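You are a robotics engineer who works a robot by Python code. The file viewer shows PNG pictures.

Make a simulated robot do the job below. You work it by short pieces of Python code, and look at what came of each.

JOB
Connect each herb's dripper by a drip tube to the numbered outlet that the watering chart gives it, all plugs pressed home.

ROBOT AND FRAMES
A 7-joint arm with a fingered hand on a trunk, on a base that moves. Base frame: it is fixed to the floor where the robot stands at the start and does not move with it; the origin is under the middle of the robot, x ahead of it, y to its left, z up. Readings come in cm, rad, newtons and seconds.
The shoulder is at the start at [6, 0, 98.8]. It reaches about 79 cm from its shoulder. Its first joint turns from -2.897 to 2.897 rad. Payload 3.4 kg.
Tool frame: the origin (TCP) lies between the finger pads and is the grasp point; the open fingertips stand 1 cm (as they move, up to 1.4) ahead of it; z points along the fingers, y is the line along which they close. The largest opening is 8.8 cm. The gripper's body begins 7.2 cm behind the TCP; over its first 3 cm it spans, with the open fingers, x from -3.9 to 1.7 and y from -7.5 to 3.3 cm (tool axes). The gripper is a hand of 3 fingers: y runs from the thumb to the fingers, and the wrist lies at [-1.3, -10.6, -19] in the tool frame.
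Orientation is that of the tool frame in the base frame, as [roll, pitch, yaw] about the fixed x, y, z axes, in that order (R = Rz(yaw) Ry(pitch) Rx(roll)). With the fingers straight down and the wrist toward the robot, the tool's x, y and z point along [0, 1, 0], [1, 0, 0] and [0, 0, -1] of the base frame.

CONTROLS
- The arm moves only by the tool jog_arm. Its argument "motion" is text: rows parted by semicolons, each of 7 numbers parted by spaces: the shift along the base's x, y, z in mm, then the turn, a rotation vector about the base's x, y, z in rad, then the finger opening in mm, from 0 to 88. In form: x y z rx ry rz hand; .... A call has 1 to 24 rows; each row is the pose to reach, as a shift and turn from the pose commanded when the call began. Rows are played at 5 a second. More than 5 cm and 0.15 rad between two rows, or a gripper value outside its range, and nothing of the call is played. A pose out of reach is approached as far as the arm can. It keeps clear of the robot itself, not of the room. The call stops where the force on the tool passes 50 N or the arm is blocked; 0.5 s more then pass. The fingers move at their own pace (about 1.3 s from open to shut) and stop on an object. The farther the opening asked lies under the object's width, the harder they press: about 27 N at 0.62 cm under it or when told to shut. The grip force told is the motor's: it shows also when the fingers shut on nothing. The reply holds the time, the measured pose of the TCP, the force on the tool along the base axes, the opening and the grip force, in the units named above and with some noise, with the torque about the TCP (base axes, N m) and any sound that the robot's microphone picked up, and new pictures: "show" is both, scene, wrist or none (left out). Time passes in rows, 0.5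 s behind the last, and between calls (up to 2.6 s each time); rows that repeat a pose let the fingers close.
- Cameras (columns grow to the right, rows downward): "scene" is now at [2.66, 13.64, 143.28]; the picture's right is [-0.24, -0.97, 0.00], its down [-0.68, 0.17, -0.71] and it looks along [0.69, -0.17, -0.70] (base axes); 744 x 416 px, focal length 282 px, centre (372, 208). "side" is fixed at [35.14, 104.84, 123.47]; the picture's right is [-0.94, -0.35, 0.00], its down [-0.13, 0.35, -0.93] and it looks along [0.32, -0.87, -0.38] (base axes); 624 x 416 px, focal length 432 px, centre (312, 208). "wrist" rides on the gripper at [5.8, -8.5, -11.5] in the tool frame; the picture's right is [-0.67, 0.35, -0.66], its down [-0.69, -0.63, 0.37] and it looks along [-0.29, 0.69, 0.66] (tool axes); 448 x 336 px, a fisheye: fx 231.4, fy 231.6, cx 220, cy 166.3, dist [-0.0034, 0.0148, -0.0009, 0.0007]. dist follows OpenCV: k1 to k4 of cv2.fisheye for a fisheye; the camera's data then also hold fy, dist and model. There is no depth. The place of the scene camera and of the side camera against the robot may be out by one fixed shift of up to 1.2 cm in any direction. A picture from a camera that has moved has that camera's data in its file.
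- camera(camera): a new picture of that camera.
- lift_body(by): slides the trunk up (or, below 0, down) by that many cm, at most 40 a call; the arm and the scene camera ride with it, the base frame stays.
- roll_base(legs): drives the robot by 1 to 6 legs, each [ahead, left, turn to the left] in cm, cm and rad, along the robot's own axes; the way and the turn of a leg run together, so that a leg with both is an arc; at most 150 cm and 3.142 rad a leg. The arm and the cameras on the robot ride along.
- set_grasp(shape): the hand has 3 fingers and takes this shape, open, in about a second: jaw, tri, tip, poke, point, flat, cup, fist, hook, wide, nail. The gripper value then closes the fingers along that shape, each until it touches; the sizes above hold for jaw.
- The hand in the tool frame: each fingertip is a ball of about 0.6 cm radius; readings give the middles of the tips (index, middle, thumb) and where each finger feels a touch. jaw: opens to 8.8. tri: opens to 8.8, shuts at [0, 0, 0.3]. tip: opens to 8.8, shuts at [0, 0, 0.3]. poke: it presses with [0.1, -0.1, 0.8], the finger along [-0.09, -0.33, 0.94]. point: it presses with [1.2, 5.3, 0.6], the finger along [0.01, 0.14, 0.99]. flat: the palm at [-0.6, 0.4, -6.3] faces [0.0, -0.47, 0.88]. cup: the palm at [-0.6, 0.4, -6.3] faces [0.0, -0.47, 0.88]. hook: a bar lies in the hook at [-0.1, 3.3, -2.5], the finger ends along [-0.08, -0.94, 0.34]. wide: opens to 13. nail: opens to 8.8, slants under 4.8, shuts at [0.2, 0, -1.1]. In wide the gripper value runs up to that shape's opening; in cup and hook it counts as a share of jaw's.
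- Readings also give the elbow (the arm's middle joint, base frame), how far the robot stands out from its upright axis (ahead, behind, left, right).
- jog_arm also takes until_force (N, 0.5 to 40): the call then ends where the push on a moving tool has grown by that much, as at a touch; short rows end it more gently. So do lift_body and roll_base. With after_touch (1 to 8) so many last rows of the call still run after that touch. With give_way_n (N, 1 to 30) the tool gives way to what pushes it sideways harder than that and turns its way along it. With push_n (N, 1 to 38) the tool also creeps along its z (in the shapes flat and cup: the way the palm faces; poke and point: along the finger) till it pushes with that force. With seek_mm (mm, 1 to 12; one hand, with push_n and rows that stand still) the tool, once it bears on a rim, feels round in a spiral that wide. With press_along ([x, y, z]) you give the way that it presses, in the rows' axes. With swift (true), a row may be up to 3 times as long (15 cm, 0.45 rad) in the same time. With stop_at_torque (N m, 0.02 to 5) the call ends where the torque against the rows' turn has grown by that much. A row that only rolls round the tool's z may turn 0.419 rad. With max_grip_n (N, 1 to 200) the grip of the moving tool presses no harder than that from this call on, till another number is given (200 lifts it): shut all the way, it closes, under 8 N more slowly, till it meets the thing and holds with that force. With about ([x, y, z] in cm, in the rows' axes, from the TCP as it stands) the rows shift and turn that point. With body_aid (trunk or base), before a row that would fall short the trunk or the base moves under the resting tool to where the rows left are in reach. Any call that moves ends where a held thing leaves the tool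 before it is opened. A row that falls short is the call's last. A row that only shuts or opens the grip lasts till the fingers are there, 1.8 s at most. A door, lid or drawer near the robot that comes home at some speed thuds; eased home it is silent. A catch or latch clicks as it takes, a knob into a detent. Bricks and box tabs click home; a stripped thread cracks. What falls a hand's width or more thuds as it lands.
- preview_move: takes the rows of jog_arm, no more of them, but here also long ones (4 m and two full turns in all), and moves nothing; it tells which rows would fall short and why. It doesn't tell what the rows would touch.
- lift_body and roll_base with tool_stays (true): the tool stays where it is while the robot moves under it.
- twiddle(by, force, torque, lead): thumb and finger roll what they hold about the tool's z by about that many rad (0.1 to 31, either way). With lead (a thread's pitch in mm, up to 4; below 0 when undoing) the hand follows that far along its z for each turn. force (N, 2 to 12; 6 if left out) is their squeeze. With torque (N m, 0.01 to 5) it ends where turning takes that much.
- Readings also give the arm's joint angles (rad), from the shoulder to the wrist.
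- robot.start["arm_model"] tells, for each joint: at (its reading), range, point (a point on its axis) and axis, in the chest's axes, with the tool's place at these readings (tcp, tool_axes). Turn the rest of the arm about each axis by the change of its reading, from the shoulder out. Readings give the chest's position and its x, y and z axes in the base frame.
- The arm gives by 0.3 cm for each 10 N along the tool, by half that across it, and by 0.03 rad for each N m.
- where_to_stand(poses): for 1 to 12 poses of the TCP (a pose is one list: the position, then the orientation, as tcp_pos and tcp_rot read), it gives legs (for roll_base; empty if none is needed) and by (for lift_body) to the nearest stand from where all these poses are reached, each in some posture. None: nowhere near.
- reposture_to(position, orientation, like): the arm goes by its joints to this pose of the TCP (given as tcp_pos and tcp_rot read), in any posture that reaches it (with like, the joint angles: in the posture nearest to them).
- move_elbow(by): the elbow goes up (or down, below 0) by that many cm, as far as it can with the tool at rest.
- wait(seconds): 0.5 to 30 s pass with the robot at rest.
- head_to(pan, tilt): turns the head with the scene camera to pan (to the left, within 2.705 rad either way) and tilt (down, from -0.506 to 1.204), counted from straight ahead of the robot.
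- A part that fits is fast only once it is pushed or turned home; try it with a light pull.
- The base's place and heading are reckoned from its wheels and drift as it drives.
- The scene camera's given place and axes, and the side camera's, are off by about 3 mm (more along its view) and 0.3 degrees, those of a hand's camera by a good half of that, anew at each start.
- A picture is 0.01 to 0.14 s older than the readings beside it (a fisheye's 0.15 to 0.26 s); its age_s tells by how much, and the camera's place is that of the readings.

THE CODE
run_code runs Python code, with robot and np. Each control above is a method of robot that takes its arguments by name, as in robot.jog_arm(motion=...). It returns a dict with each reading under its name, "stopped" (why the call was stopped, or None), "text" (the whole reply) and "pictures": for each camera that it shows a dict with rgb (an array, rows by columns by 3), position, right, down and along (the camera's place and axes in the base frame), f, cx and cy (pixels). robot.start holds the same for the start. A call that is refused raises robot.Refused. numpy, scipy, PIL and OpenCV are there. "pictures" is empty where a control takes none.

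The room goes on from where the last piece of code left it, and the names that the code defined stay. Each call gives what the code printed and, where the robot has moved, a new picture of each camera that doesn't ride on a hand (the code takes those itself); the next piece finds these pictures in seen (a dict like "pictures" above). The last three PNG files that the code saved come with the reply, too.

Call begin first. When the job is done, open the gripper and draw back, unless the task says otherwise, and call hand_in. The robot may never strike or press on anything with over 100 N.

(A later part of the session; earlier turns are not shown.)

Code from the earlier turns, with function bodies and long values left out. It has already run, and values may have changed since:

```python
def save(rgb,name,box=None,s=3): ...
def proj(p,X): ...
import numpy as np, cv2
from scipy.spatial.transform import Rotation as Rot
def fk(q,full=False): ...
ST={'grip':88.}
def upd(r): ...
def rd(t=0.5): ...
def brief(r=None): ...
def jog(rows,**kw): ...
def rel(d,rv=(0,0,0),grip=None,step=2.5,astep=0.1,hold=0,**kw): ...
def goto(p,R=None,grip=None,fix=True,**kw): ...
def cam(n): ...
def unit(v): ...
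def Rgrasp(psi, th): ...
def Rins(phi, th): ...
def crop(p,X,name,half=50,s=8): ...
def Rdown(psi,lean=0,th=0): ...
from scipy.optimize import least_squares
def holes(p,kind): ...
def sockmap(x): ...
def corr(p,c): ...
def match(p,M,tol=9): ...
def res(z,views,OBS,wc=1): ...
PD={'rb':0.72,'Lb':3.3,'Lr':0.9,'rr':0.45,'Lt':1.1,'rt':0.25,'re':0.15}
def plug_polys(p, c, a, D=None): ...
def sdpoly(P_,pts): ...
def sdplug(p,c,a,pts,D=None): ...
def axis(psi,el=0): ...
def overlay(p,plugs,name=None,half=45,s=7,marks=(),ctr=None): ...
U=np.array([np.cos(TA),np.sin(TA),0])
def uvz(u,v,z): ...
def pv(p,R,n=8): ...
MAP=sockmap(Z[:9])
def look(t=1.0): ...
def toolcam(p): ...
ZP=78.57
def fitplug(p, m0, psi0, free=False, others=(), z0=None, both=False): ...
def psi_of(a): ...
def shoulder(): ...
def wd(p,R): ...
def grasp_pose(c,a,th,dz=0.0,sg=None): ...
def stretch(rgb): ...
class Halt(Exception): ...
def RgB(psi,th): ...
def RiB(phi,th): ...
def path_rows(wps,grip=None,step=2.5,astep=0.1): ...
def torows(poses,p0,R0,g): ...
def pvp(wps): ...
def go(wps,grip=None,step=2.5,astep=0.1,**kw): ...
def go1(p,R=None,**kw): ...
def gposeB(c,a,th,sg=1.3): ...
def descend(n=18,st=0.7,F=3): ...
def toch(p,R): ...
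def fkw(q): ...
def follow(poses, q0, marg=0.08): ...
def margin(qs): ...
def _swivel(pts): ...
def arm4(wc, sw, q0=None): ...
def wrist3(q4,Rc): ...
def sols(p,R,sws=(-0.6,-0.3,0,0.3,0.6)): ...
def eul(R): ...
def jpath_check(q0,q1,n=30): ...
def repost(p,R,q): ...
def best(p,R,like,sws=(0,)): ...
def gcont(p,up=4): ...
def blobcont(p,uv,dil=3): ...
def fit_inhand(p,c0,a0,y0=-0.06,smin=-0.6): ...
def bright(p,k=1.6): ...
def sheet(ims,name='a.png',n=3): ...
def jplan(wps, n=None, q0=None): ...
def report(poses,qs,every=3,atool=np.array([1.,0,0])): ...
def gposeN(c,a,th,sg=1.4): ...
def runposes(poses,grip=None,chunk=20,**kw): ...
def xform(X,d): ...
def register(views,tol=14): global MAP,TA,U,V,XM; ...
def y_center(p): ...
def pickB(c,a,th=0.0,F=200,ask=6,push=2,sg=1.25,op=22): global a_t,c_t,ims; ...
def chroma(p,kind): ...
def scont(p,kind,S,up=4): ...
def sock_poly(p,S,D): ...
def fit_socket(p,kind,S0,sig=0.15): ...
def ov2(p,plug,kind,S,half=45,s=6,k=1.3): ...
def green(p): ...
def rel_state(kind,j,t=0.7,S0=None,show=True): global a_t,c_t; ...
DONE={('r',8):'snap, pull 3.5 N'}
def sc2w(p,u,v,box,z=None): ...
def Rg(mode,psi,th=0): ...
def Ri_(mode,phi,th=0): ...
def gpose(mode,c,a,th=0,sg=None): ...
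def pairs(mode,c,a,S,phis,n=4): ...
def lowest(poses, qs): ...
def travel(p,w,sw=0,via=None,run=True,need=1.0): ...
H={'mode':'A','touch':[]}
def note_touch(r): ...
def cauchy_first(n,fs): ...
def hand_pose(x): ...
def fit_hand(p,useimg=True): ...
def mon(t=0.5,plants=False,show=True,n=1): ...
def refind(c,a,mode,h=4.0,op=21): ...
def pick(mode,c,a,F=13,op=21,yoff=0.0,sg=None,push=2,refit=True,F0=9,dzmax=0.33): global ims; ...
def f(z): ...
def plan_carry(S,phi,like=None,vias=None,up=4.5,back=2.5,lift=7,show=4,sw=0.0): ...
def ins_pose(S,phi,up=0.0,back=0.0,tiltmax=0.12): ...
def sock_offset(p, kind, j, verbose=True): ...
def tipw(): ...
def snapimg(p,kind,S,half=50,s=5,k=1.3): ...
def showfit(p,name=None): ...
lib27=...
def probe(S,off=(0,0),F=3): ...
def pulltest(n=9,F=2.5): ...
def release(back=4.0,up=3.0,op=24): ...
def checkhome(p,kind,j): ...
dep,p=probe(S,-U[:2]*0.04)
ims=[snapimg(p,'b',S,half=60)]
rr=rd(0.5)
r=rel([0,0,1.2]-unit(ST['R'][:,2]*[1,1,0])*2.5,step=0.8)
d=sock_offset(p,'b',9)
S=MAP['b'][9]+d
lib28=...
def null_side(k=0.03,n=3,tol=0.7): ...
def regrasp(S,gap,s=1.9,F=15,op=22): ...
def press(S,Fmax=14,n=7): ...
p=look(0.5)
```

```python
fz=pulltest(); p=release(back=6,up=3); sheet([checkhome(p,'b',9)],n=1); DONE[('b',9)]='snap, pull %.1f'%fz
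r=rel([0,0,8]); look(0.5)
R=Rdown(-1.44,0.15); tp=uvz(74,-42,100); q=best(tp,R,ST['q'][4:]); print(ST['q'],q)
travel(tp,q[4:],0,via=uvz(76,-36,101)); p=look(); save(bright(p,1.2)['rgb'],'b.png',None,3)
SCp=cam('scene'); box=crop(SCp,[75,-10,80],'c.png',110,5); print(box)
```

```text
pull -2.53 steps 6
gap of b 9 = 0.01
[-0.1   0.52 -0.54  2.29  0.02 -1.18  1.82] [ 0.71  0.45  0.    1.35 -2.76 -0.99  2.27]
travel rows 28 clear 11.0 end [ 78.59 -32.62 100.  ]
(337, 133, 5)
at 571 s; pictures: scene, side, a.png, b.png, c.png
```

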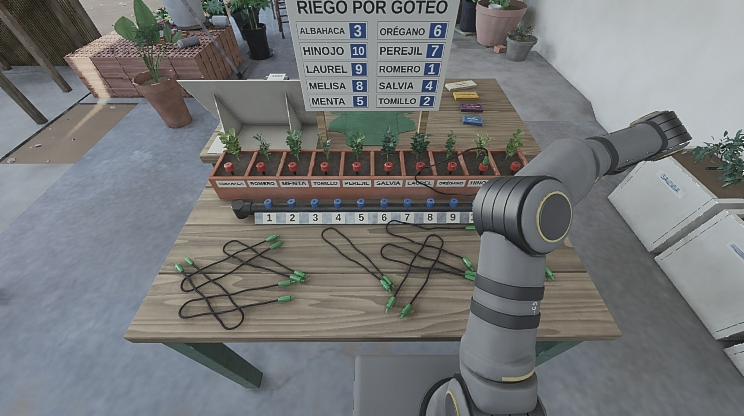

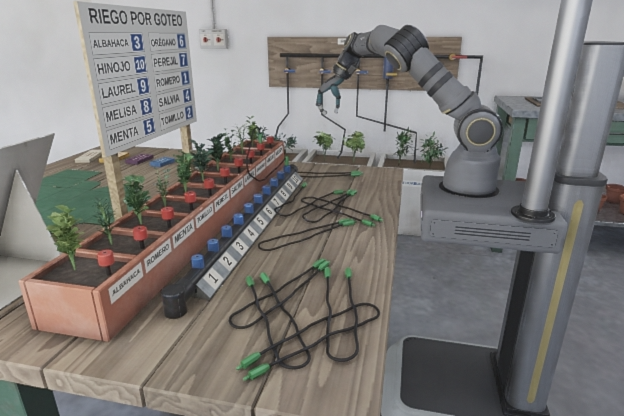

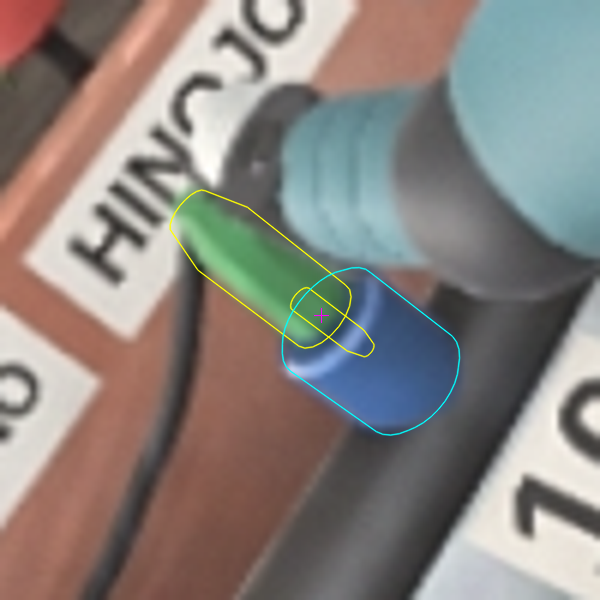

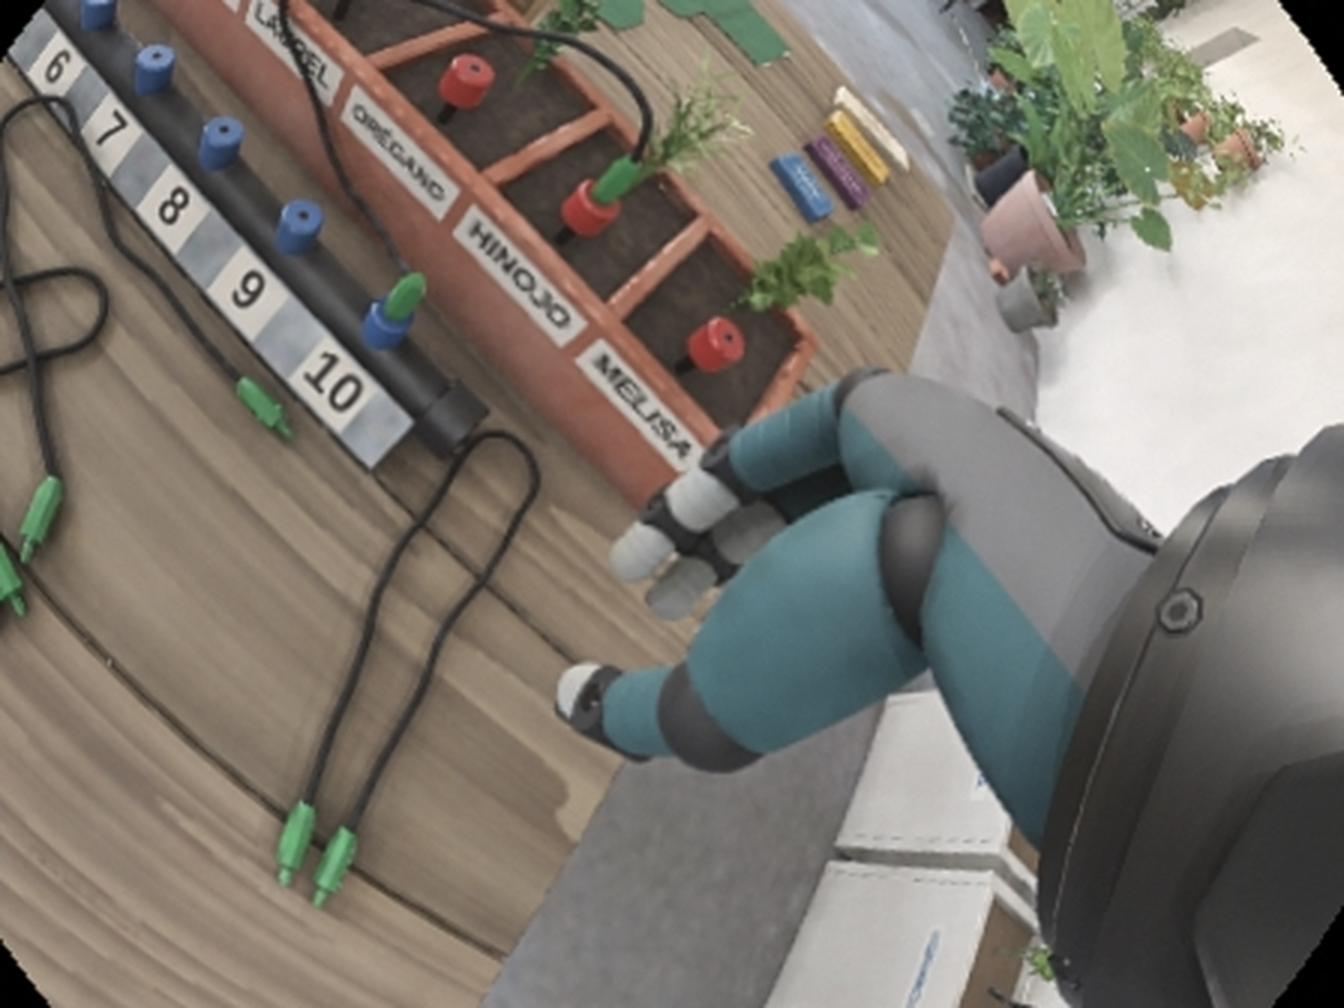

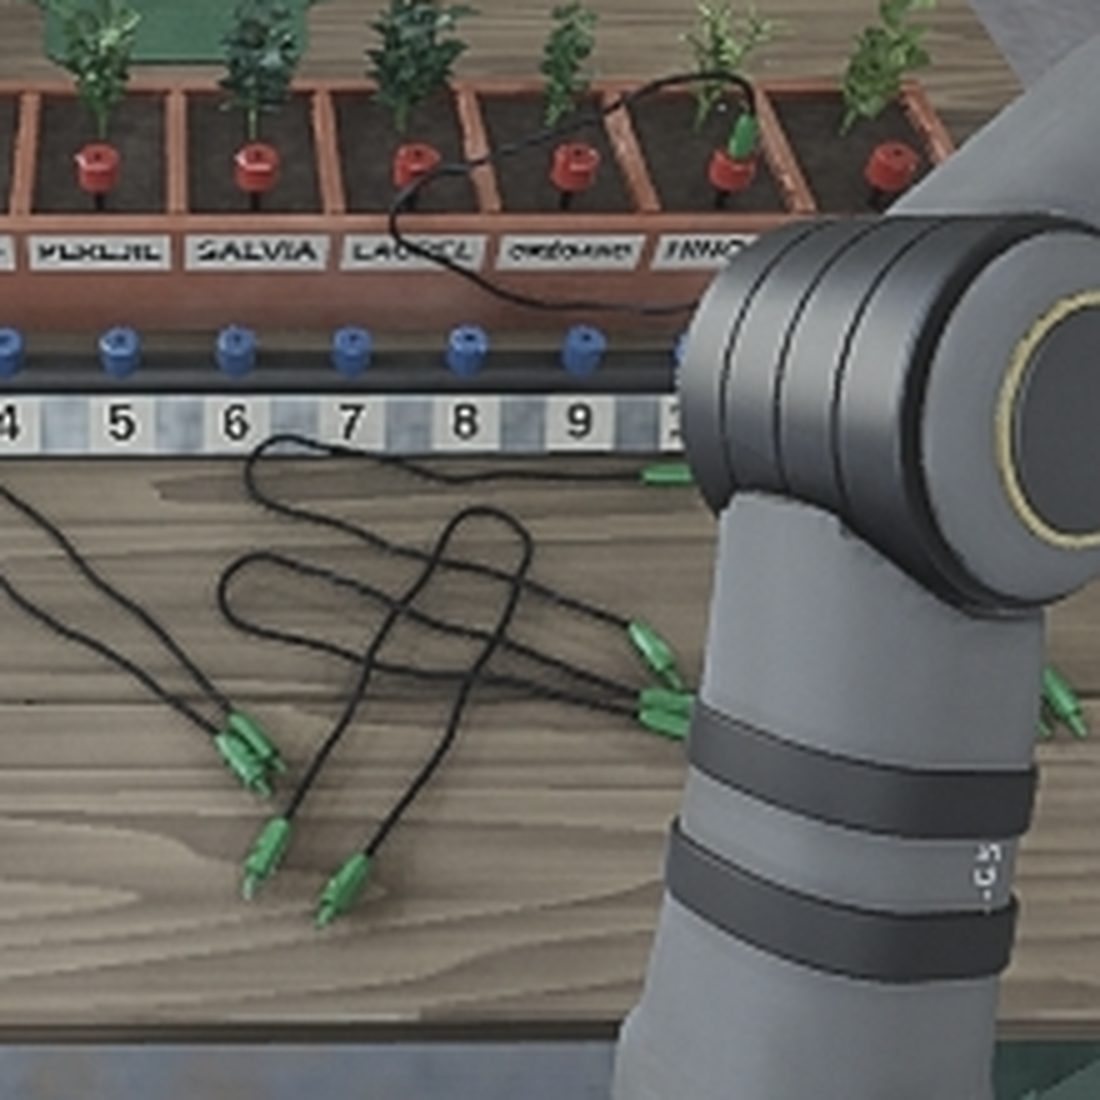

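```python
lib29=r'''
def fitmulti(p,inits,iters=(3,1,0.5)):
    # inits: list of (front-face centre, axis); joint fit of plugs that lie flat
    cont=gcont(p); x=np.concatenate([np.r_[c[:2],psi_of(a)] for c,a in inits]); n=len(inits)
    def f(x,cs): return np.min([sdplug(p,np.r_[x[3*i:3*i+2],ZP],axis(x[3*i+2]),cs) for i in range(n)],0)
    for fs in iters:
        cs=cont[np.abs(f(x,cont))<fs*2+1.5]; s=least_squares(f,x,args=(cs,),loss='cauchy',f_scale=fs); x=s.x
    out=[(np.r_[x[3*i:3*i+2],ZP],axis(x[3*i+2])) for i in range(n)]
    print('multi',[(np.round(c[:2],2).tolist(),round(psi_of(a),2)) for c,a in out],round(float(np.median(np.abs(s.fun))),2)); return out
def from_px(p,rear,tip,box=(0,0,3)):
    b=sc2w(p,*rear,box); t=sc2w(p,*tip,box); a=unit(t-b); m=(t+b)/2; return m+a*(PD['Lb']-PD['Lt'])/2,a
def go_hover(c,a,mode,like,h=7,via=None,op=22):
    R=Rg(mode,psi_of(a)); hp=c+(a*1.5 if mode=='A' else -a*2.0)+[0,0,h]
    S_=sols(hp,R,(-0.35,0,0.35)); q,sw,m=min(S_,key=lambda s:np.abs(s[0][4:]-np.array(like)).sum()+abs(s[1])+3*max(0,0.3-s[2]))
    ST['grip']=op; travel(hp,q[4:],sw,via=via); go1(hp,R,grip=op); return look()
'''
exec(lib29)
p=ST['w']; PL=fitmulti(p,[from_px(p,(305,803),(285,887)),from_px(p,(348,828),(316,907))])
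c,a=PL[0]; O=pairs('A',c,a,MAP['b'][7],(0.25,0.0,-0.25)); O2=pairs('B',*PL[1],MAP['r'][9],(-0.45,-0.7,-0.2)); O3=pairs('A',*PL[1],MAP['r'][9],(0.2,0,-0.2)); print(ST['q'])
```

```text
multi [([68.45, -35.54], -2.71), ([68.82, -37.55], -2.83)] 0.16
A 2.68 phi 0.25 g [ 0.6   0.53  0.    2.08 -1.58  0.38  2.14] 0 i [-0.1   0.93  0.    1.99  0.5  -1.38  1.46]
A 2.69 phi 0.25 g [ 0.6   0.53  0.    2.08  1.56 -0.38 -1.  ] 0 i [-0.1   0.93  0.    1.99  0.5  -1.38  1.46]
A 2.88 phi 0.0 g [ 0.6   0.53  0.    2.08  1.56 -0.38 -1.  ] 0 i [-0.23  0.97 -0.    1.87  0.9  -1.38  1.34]
A 2.91 phi 0.25 g [ 1.16  0.63  0.61  2.08  1.39 -0.65 -1.06] 0.35 i [-0.1   0.93  0.    1.99  0.5  -1.38  1.46]
wd grasp 35.2 35.3 ins [37.5, 40.0, 43.9]
B 2.57 phi -0.2 g [ 0.7   1.25 -0.37  0.78 -2.52 -1.76  0.37] -0.35 i [ 0.69  1.34  0.    0.68 -1.37 -1.19 -0.49]
B 2.61 phi -0.45 g [ 0.7   1.25 -0.37  0.78 -2.52 -1.76  0.37] -0.35 i [ 0.63  1.11  0.    1.12 -1.06 -1.   -0.81]
B 3.1 phi -0.2 g [ 0.85  1.22  0.    0.78 -2.83 -1.71  0.48] 0 i [ 0.69  1.34  0.    0.68 -1.37 -1.19 -0.49]
B 3.14 phi -0.45 g [ 0.85  1.22  0.    0.78 -2.83 -1.71  0.48] 0 i [ 0.63  1.11  0.    1.12 -1.06 -1.   -0.81]
wd grasp 55.5 55.6 ins [52.3, 49.7, 56.3]
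A 1.46 phi 0.2 g [ 0.1   0.67 -0.58  1.98 -0.8   0.19  1.64] -0.35 i [ 0.48  1.06  0.    1.33 -0.05 -0.81  1.6 ]
A 1.79 phi 0.2 g [ 0.62  0.58  0.    1.98 -1.4   0.44  2.04] 0 i [ 0.48  1.06  0.    1.33 -0.05 -0.81  1.6 ]
A 2.14 phi 0 g [ 0.1   0.67 -0.58  1.98 -0.8   0.19  1.64] -0.35 i [ 0.39  1.05  0.    1.33  0.34 -0.85  1.34]
A 2.48 phi 0.2 g [ 1.13  0.67  0.58  1.98 -1.65  0.7   2.06] 0.35 i [ 0.48  1.06  0.    1.33 -0.05 -0.81  1.6 ]
wd grasp 37.3 37.5 ins [49.5, 49.4, 50.5]
[-0.04  0.75 -1.2   1.35 -1.98 -1.28  1.93]
at 571 s; pictures: none, as the robot has not moved
```

```python
lib30=r'''
def shove(pt,R,vec,op=34,who='thumb',zmax=0.3):
    # set one side of the open pinch down at pt and slide it along vec
    tips=np.array([0,-(op/20+0.75),0.3]) if who=='thumb' else np.array([-0.2,op/20+0.7,0.3])
    tp=np.r_[pt[:2],ZP]-R@tips
    r=go1(tp+[0,0,2.0],R,grip=op,step=2); look(0.7); d=tp-ST['p']
    r=jog([[d[0]*10,d[1]*10,-5,0,0,0,op],[d[0]*10,d[1]*10,-10,0,0,0,op]]+[[d[0]*10,d[1]*10,-10-1.0*(i+1),0,0,0,op] for i in range(15)],until_force=2); p=look(0.5); dz=ST['p'][2]-tp[2]
    print('shove dz %.2f'%dz,r.get('touch'),ST['r']['mean force']); im=overlay(bright(p,1.3),[],half=70,s=4,ctr=ST['p'])
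    r=rel([0,0,0.15+max(0,ST['r']['mean force'][2])*0.03]); r=rel(vec,step=0.5,until_force=6); r=rel([0,0,3.5],step=1.5); return im
'''
exec(lib30)
p=go_hover(*PL[0],'A',[-1.58,0.38,2.14],via=uvz(72,-43,95)); PL=fitmulti(p,PL); brief()
(c,a),(c1,a1)=PL; R=Rgrasp(psi_of(a),0); pt=((c-a*3.9)+(c1-a1*3.9))/2
i1=shove(pt,R,R[:,1]*3.3)
c,a=refind(c,a,'A'); sheet([i1],n=1)
```

```text
travel rows 18 clear 9.5 end [ 67.09 -36.18  85.57]
multi [([68.55, -35.62], -2.71), ([68.94, -37.62], -2.84)] 0.15
{'stopped': None, 'tcp_pos': [67.18, -36.24, 85.66], 'tcp_rot': [3.135, -0.002, 0.435], 'wrist_force': [0.1, 0.4, 0.1], 'moment': [0.03, -0.02, -0.01], 'width': 2.21, 'grip_force': 0.0, 'joint angles': [-0.482, 0.834, -1.335, 2.164, -1.859, -0.394, 2.747]} {'mean force': [-0.17, -0.08, -0.06]}
shove dz 0.12 [None, [-0.59, 2.23, 1.08], None] [0.43, -0.28, 0.87]
refind [ 68.45 -35.66  78.57] -2.705 0.16 1.0
at 589 s; pictures: scene, side, b.png, a.png
```

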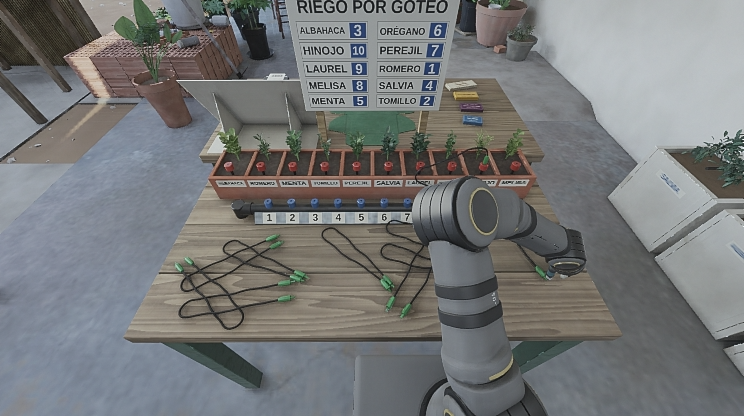

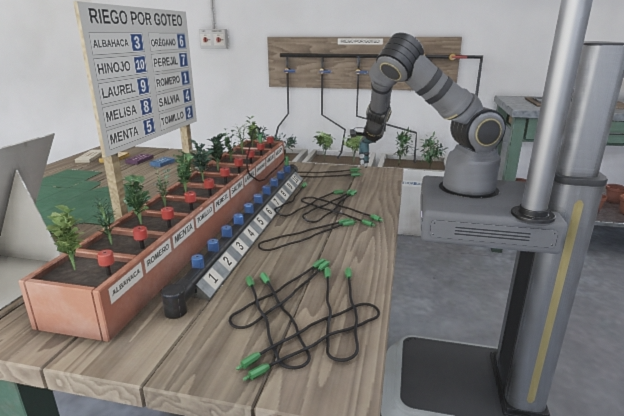

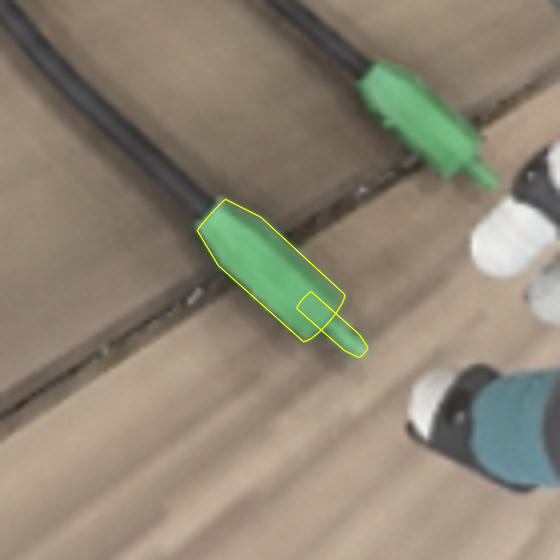

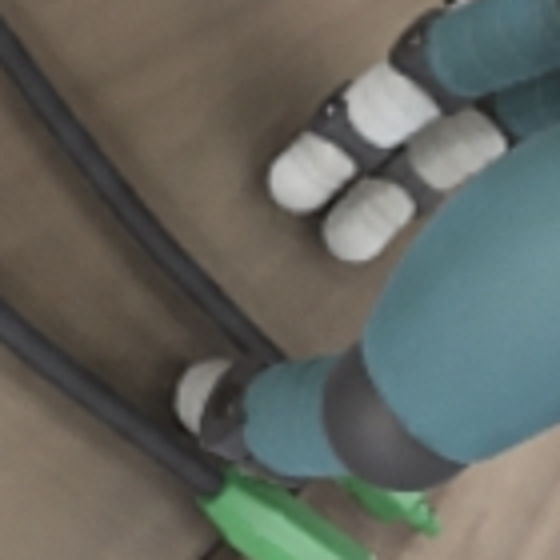

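```python
lib31=r'''
def swiv(): return _swivel(fk(ST['q'],True)[2])
def elbow_up(lim=0.45):
    if abs(swiv())>lim:
        try: r=upd(robot.move_elbow(by=12)); look(0.5)
        except robot.Refused as e: print('elbow',e)
        print('swivel %.2f'%swiv(),ST['q'])
'''
exec(lib31)
elbow_up(); c,a=refind(c,a,'A')
c,a=pick('A',c,a); sheet(ims); print(ST['q'],swiv())
poses=plan_carry(MAP['b'][7],0.25,vias=[uvz(70,-32,90),uvz(77,-23,92)],sw=float(np.clip(swiv(),-0.3,0.3)))
```

```text
swivel -0.52 [-0.25  0.63 -1.01  2.17 -2.19 -0.13  2.96]
refind [ 68.48 -35.64  78.57] -2.71 0.16 1.0
fit [-0.02  0.07  0.  ] 0.003 0.24 0.71
down dz 0.09 tool [-1.43  0.1   0.4 ] [-1.  0.  0.] [0.59, 0.22, 0.44] [None, None, [0.29, -2.01, 1.03]] [[0.8, 1.77, 0.94], None, None]
shut 0.77 8.8 [[0.45, 0.61, 0.3], [-0.92, 0.48, 0.2], [0.01, -0.68, 0.35]] None
t 602 w 0.81 g 9.4 x [ 1.52 -0.07  0.45  0.01 -0.    0.04] tip [-2.6  -0.1   0.46] (0.15, 56, np.float64(-0.06), np.float64(-0.03)) 
t 603 w 0.68 g 13.0 x [ 1.5  -0.06  0.45  0.06  0.01  0.09] tip [-2.57 -0.21  0.42] (0.13, 59, np.float64(-0.05), np.float64(0.07)) 
[-0.35  0.88 -1.08  2.08 -1.82 -0.26  2.81] -0.7532765500228745
0 [ 69.86 -35.05  81.9 ] plug [-0.93 -0.36 -0.01] low 80.9 [-0.4   0.85 -1.14  2.11 -1.82 -0.26  2.81]
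4 [ 70.18 -33.63  87.5 ] plug [-0.93 -0.33 -0.15] low 86.5 [-0.62  0.75 -1.37  2.22 -1.73 -0.3   2.77]
8 [ 71.79 -28.41  88.75] plug [-0.87 -0.26 -0.43] low 87.9 [-0.74  0.67 -1.46  2.33 -1.37 -0.44  2.6 ]
12 [ 73.39 -23.19  90.  ] plug [-0.74 -0.17 -0.65] low 89.2 [-0.85  0.6  -1.48  2.44 -1.01 -0.59  2.42]
16 [ 75.99 -18.83  90.89] plug [-0.59 -0.08 -0.81] low 89.9 [-0.8   0.55 -1.32  2.48 -0.65 -0.74  2.25]
20 [ 78.59 -14.48  91.78] plug [-0.42 -0.01 -0.91] low 90.4 [-0.71  0.54 -1.06  2.48 -0.29 -0.89  2.08]
24 [ 80.96 -11.21  91.76] plug [-0.26  0.03 -0.96] low 89.2 [-0.57  0.59 -0.75  2.42  0.07 -1.04  1.91]
28 [83.26 -8.28 91.45] plug [-0.1   0.03 -0.99] low 86.6 [-0.5   0.71 -0.49  2.29  0.43 -1.19  1.74]
30 [84.42 -6.82 91.29] plug [-0.02  0.02 -1.  ] low 84.7 [-0.48  0.79 -0.4   2.19  0.61 -1.27  1.65]
clear 3.7
every row is in reach
at 603 s; pictures: scene, side, b.png, a.png
```

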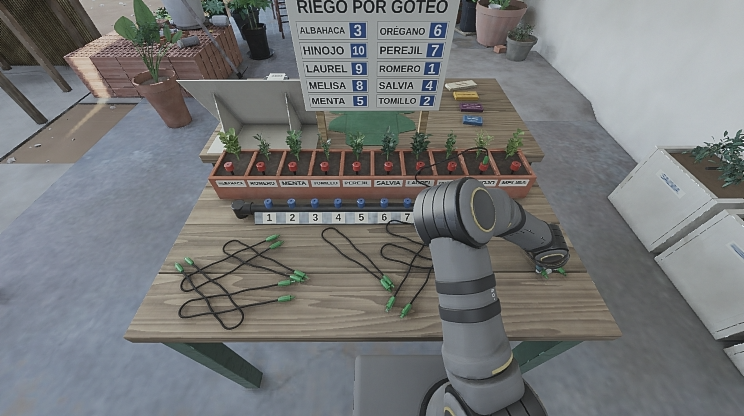

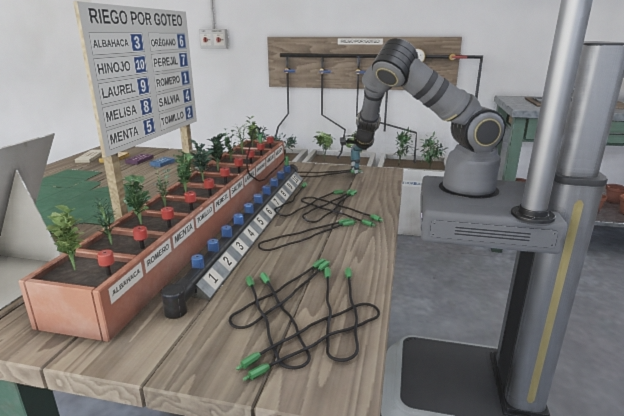

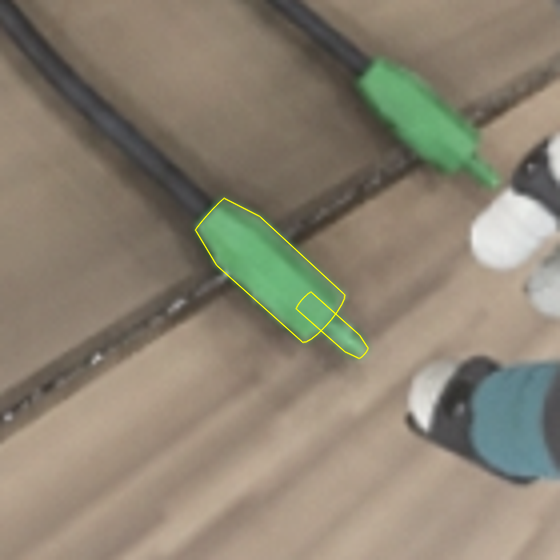

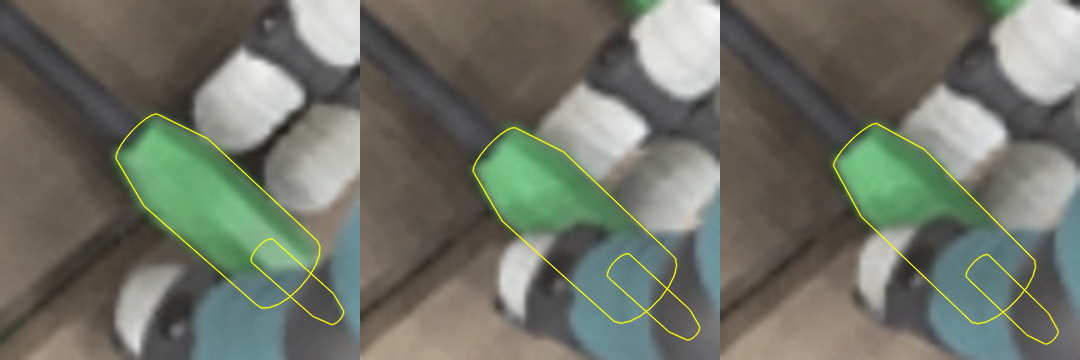

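```python
lib32=r'''
def approach(kind,j,phi,plants=False):
    global ims
    p=mon(0.7,n=2,plants=plants); d=sock_offset(p,kind,j); S=MAP[kind][j]+d; H['S']=S
    tp,R=ins_pose(S,phi,2.2); tp2,_=ins_pose(S,phi,0.7)
    r=go([(tp,R),(tp2,R)],step=1.2); p=mon(0.7,n=2,plants=plants); d2=sock_offset(p,kind,j); S=MAP[kind][j]+d2*0.7+d*0.3; H['S']=S
    print('tip-S',tipw()-S,'plug axis',ST['R']@H['a'],'F',ST['r']['mean force']); ims.append(showfit(p)[::1,::1][132:492,132:492]); ims.append(snapimg(p,kind,S,half=45,s=4))
    H['snap']=False; return S
def seat(kind,j,S):
    # the barb is in the hole: press it home, taking it higher if the fingers slide
    global ims
    if not H.get('snap'):
        jog([[0,0,0,0,0,0,0]],max_grip_n=17); null_side(n=2); press(S,Fmax=14.5)
    for k in range(2):
        if H.get('snap'): break
        fz=ST['r']['mean force'][2]; jog([[0,0,fz*0.3,0,0,0,0],[0,0,fz*0.6,0,0,0,0],[0,0,fz*0.6,0,0,0,0]]); jog([[0,0,0,0,0,0,22]]*3)
        rel([0,0,1.2]-unit(ST['R'][:,2]*[1,1,0])*2.5,step=0.8); p=look(); im=checkhome(p,kind,j); g=H['gap']
        if g is None or g>0.65 or g<0.15: sheet([im],n=1); raise Halt('gap %s'%g)
        S=MAP[kind][j]+sock_offset(p,kind,j); regrasp(S,g,s=1.75 if H['mode']=='A' else 1.45,F=17); press(S,Fmax=16)
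    if not H.get('snap'): raise Halt('no snap')
    fz=pulltest(); p=release(back=6,up=3); im=checkhome(p,kind,j); DONE[(kind,j)]='snap, pull %.1f, gap %s'%(fz,H['gap']); sheet([im],'c.png',n=1)
def enter(kind,j,S,offs=None):
    h=unit(ST['R'][:,2]*[1,1,0]); y=np.cross([0,0,1],h); ray_=unit((S-ST['w']['position'])*[1,1,0]); lat=np.cross([0,0,1],ray_)
    for o in (offs or [(0,0),(0.22,0),(-0.22,0),(0,0.22),(0,-0.22)]):
        dep,p=probe(S,(ray_*o[0]+lat*o[1])[:2])
        if dep>0.33: return True
        fz=ST['r']['mean force'][2]; rel([0,0,0.45+max(fz,0)*0.06],step=0.3); mon(0.5,show=False)
        if not ST['r'].get('touch') or abs(H['x'][4])>0.35: break
    return False
'''
exec(lib32); exec(lib27[lib27.index('def checkhome'):].replace("    print('gap of'","    H['gap']=None if g is None else round(float(g),2); print('gap of'"))
ims=[]
runposes(poses[:16]); mon(0.5); runposes(poses[16:])
S=approach('b',7,0.25); sheet(ims); save(bright(ST['w'],1.2)['rgb'],'b.png',None,2); crop(cam('side'),S,'c.png',40,10)
```

```text
t 608 w 0.59 g 13.1 x [ 1.5  -0.07  0.47  0.05  0.01  0.22] tip [-2.58 -0.19  0.44] (0.14, 60, np.float64(-0.06), np.float64(0.06)) 
t 613 w 0.62 g 12.9 x [ 1.52 -0.08  0.44  0.07  0.12  0.07] tip [-2.57 -0.27  0.14] (0.33, 70, np.float64(-0.07), np.float64(0.11)) 
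   offset [0.03 0.12 0.03] holes ['b7'] outlines ['b7', 'b8'] 0.27
t 618 w 0.59 g 13.1 x [ 1.56 -0.06  0.46  0.08  0.13  0.21] tip [-2.61 -0.28  0.13] (0.12, 61, np.float64(-0.06), np.float64(0.11)) 
   offset [-0.    0.18 -0.09] holes [] outlines ['b7', 'b8', 'r6'] 0.6
tip-S [ 0.05 -0.04  0.53] plug axis [-0.14 -0.   -0.99] F [-0.18, -0.15, -0.24]
at 618 s; pictures: scene, side, a.png, b.png, c.png
```

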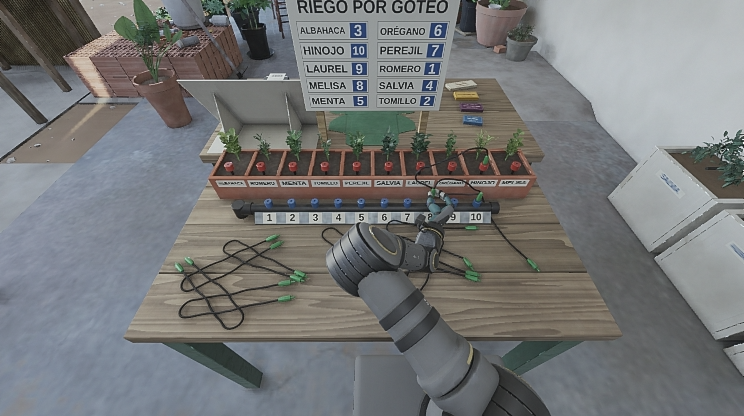

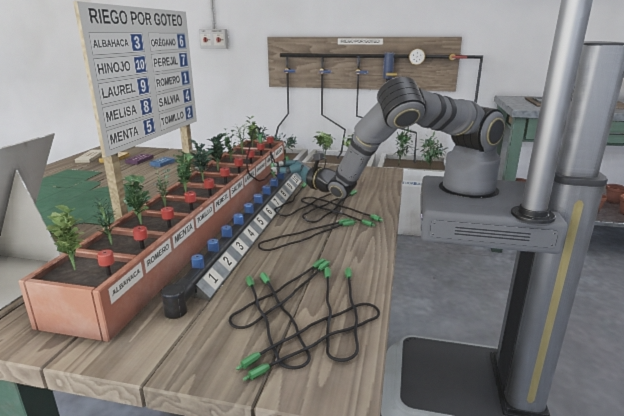

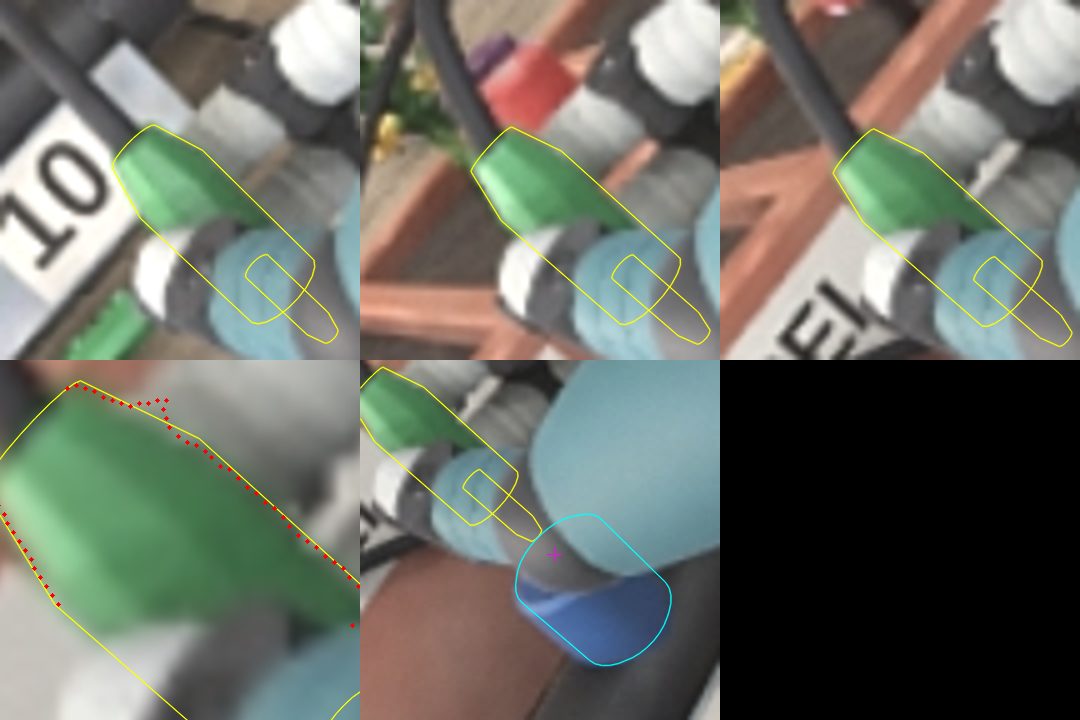

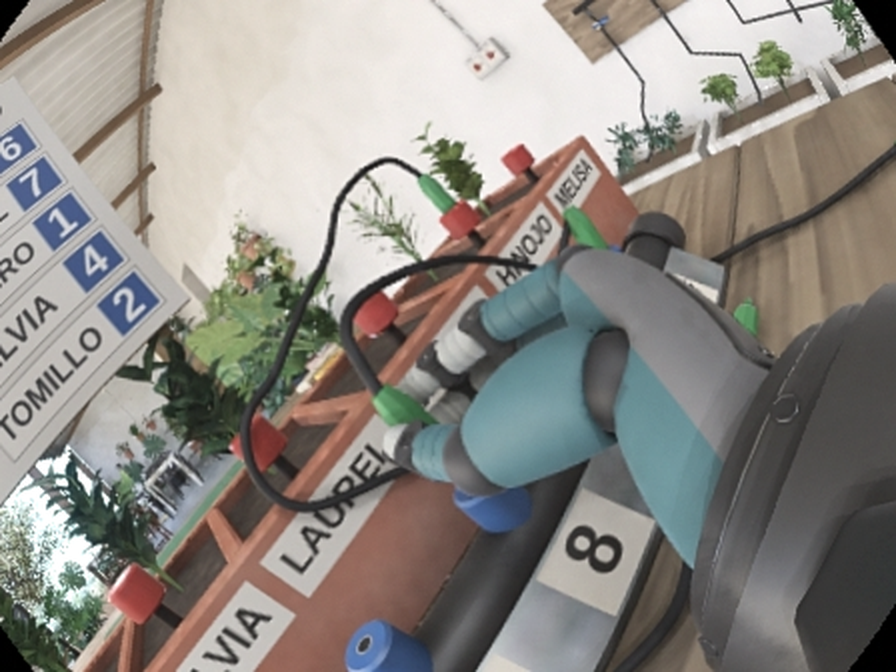

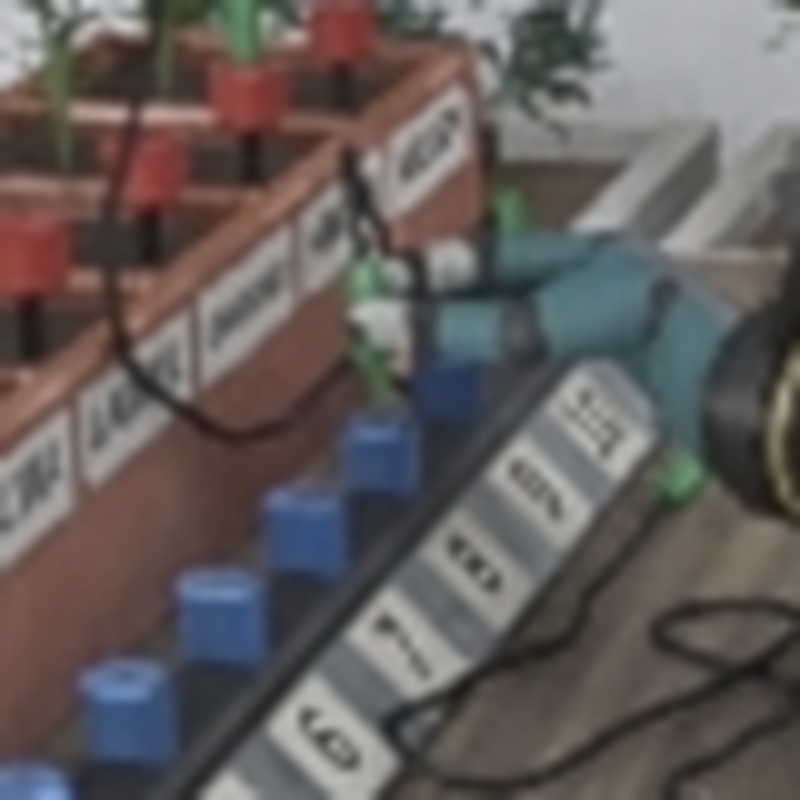

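```python
ims=[]
ok=enter('b',7,S); print(ok)
if ok: seat('b',7,S)
else: sheet([showfit(ST['w'])],n=1); crop(cam('side'),S,'c.png',40,10)
```

```text
probe off [0. 0.] -> tip-S [-0.06  0.01 -0.35] F [0.34, 0.08, 0.78] w 0.59 stopped  
True
  side force [ 0.03  0.94 -0.78]
Traceback (most recent call last):
  File "code80", line 4, in <module>
    if ok: seat('b',7,S)
           ~~~~^^^^^^^^^
KeyError: 'mean force'
at 625 s; pictures: scene, side
```

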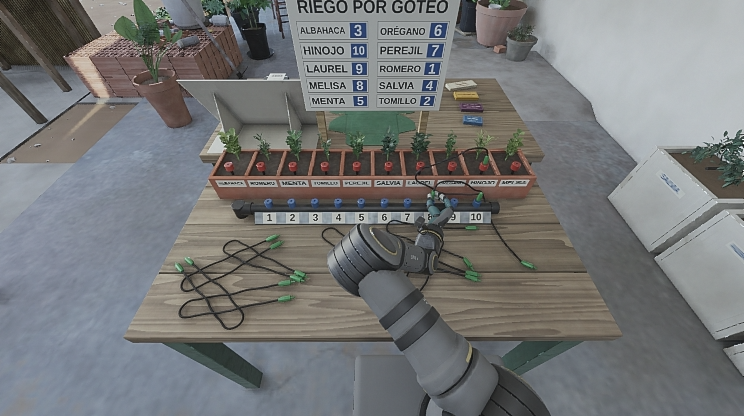

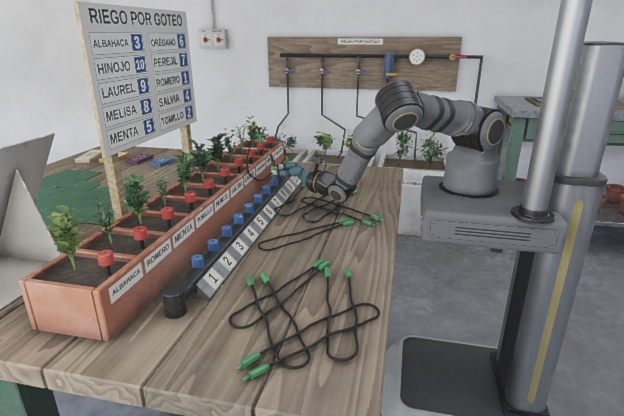

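```python
def upd(r):
    if 'tcp_pos' in r:
        if 'mean force' not in r: r['mean force']=r['wrist_force']
        ST['r']=r; ST['p']=np.array(r['tcp_pos'],float); ST['R']=Rot.from_euler('xyz',r['tcp_rot']).as_matrix()
        ST['q']=np.array(r['joint angles']); ST['f']=np.array(r['wrist_force'])
        ST['cp']=np.array(r['chest position']); ST['cR']=Rot.from_matrix(np.array(r['chest axes']).T).as_matrix()
    return r
ims=[]; p=mon(0.5); d=sock_offset(p,'b',7); print(tipw()-MAP['b'][7]-d,ST['R']@H['a'],ST['r']['mean force'])
ims.append(snapimg(p,'b',MAP['b'][7]+d,half=45,s=4)); sheet(ims,n=2); crop(cam('side'),S,'c.png',25,16)
```

```text
t 626 w 0.60 g 17.4 x [ 1.47 -0.06  0.43  0.09  0.08  0.28] tip [-2.53 -0.28  0.21] (0.17, 62, np.float64(-0.06), np.float64(0.11)) 
   offset [-0.08  0.18 -0.1 ] holes [] outlines ['b6', 'b7', 'b8', 'r6'] 0.43
[ 0.14 -0.05 -0.21] [-0.1   0.02 -0.99] [0.6, 0.69, -0.56]
at 626 s; pictures: scene, side, a.png, c.png
```

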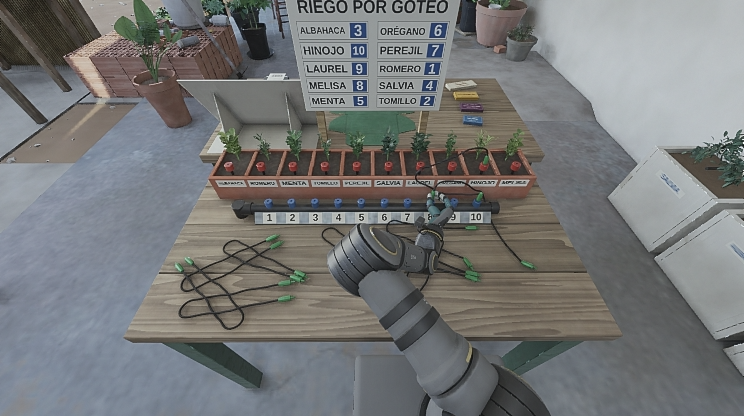

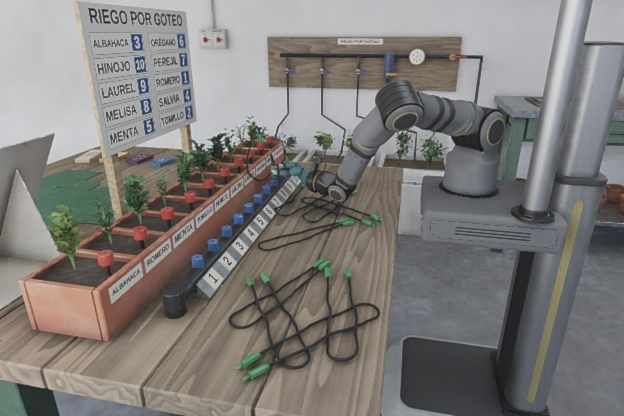

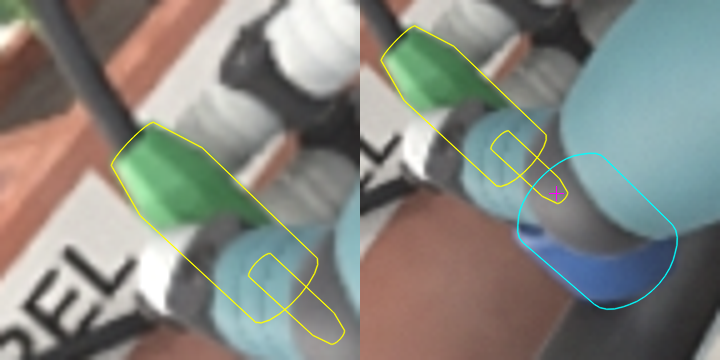

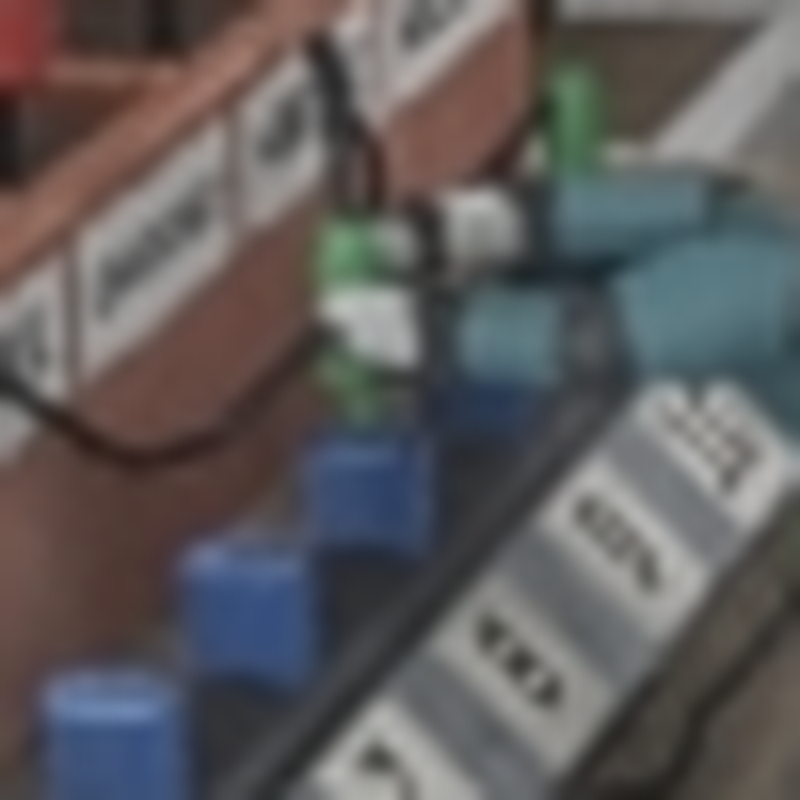

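```python
S=MAP['b'][7]+d
def straighten(S,down=0.6,F=4):
    mid=ST['p']+ST['R']@(H['c']-H['a']*H['x'][0]); e=(S-mid)[:2]; n=np.linalg.norm(e); e=e*min(1,0.45/max(n,1e-6)); print('  straighten by',e)
    k=int(down/0.06)
    r=jog([[e[0]*10*min(1,(i+1)/5),e[1]*10*min(1,(i+1)/5),-0.6*(i+1),0,0,0,0] for i in range(k)],until_force=F); p=mon(0.5)
    if 'snap' in str(r.get('heard'))+str(ST['r'].get('heard')): H['snap']=True
    dep=(S-tipw())[2]; print('  tip-S',tipw()-S,'axis',ST['R']@H['a'],ST['r']['mean force']); return dep
ims=[]; dep=straighten(S); ims.append(snapimg(ST['w'],'b',S,half=45,s=4)); sheet(ims,n=2); crop(cam('side'),S,'c.png',25,16)
```

```text
straighten by [-0.4   0.09]
t 628 w 0.55 g 16.9 x [ 1.54 -0.08  0.42  0.05  0.08  0.2 ] tip [-2.6  -0.21  0.21] (0.2, 64, np.float64(-0.08), np.float64(0.06)) 
  tip-S [-0.07  0.04 -0.4 ] axis [-0.08 -0.02 -1.  ] [1.97, -0.68, 0.3]
at 628 s; pictures: scene, side, a.png, c.png
```

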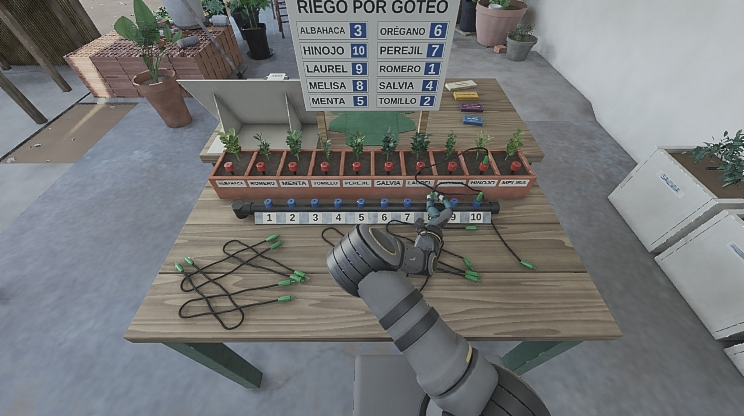

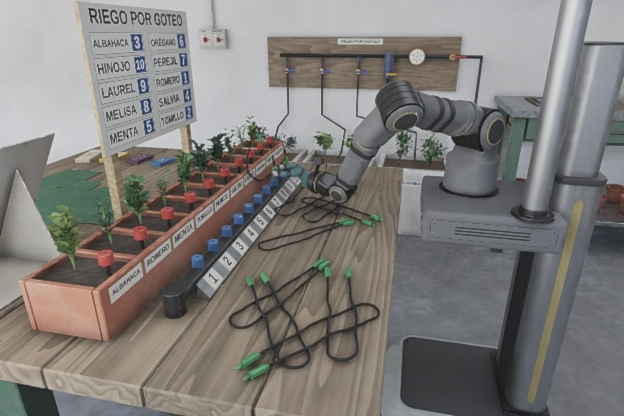

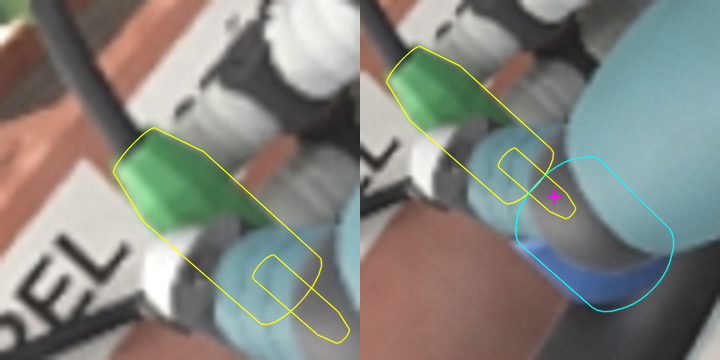

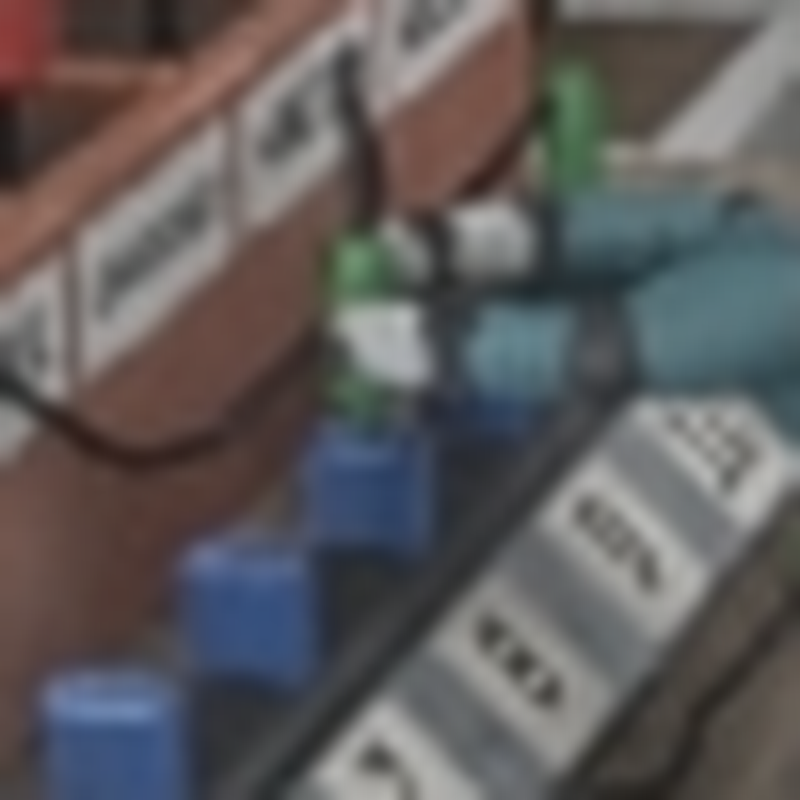

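```python
ims=[]; press(S,Fmax=14.5,n=9); print(H['snap']); 
if H['snap']: seat('b',7,S)
else: mon(0.5); ims.append(snapimg(ST['w'],'b',S,half=45,s=4)); sheet(ims,n=2)
```

```text
press [ 1.51 -0.64  3.7 ] depth 0.43 0.55 [] 
  press [ 1.57 -0.05  4.21] depth 0.63 0.6 [] 
  press [ 1.52 -0.99  7.87] depth 0.76 0.6 [] 
  press [ 1.94 -1.39  8.81] depth 0.87 0.61 [] 
  press [ 0.24 -0.9   8.64] depth 1.15 0.69 [] 
  press [-0.04 -1.11 10.25] depth 1.21 0.69 [] 
  press [-1.32  0.   12.62] depth 1.28 0.65 ['snap'] 
True
pull -2.6 steps 3
gap of b 7 = -0.04
at 647 s; pictures: scene, side, c.png
```

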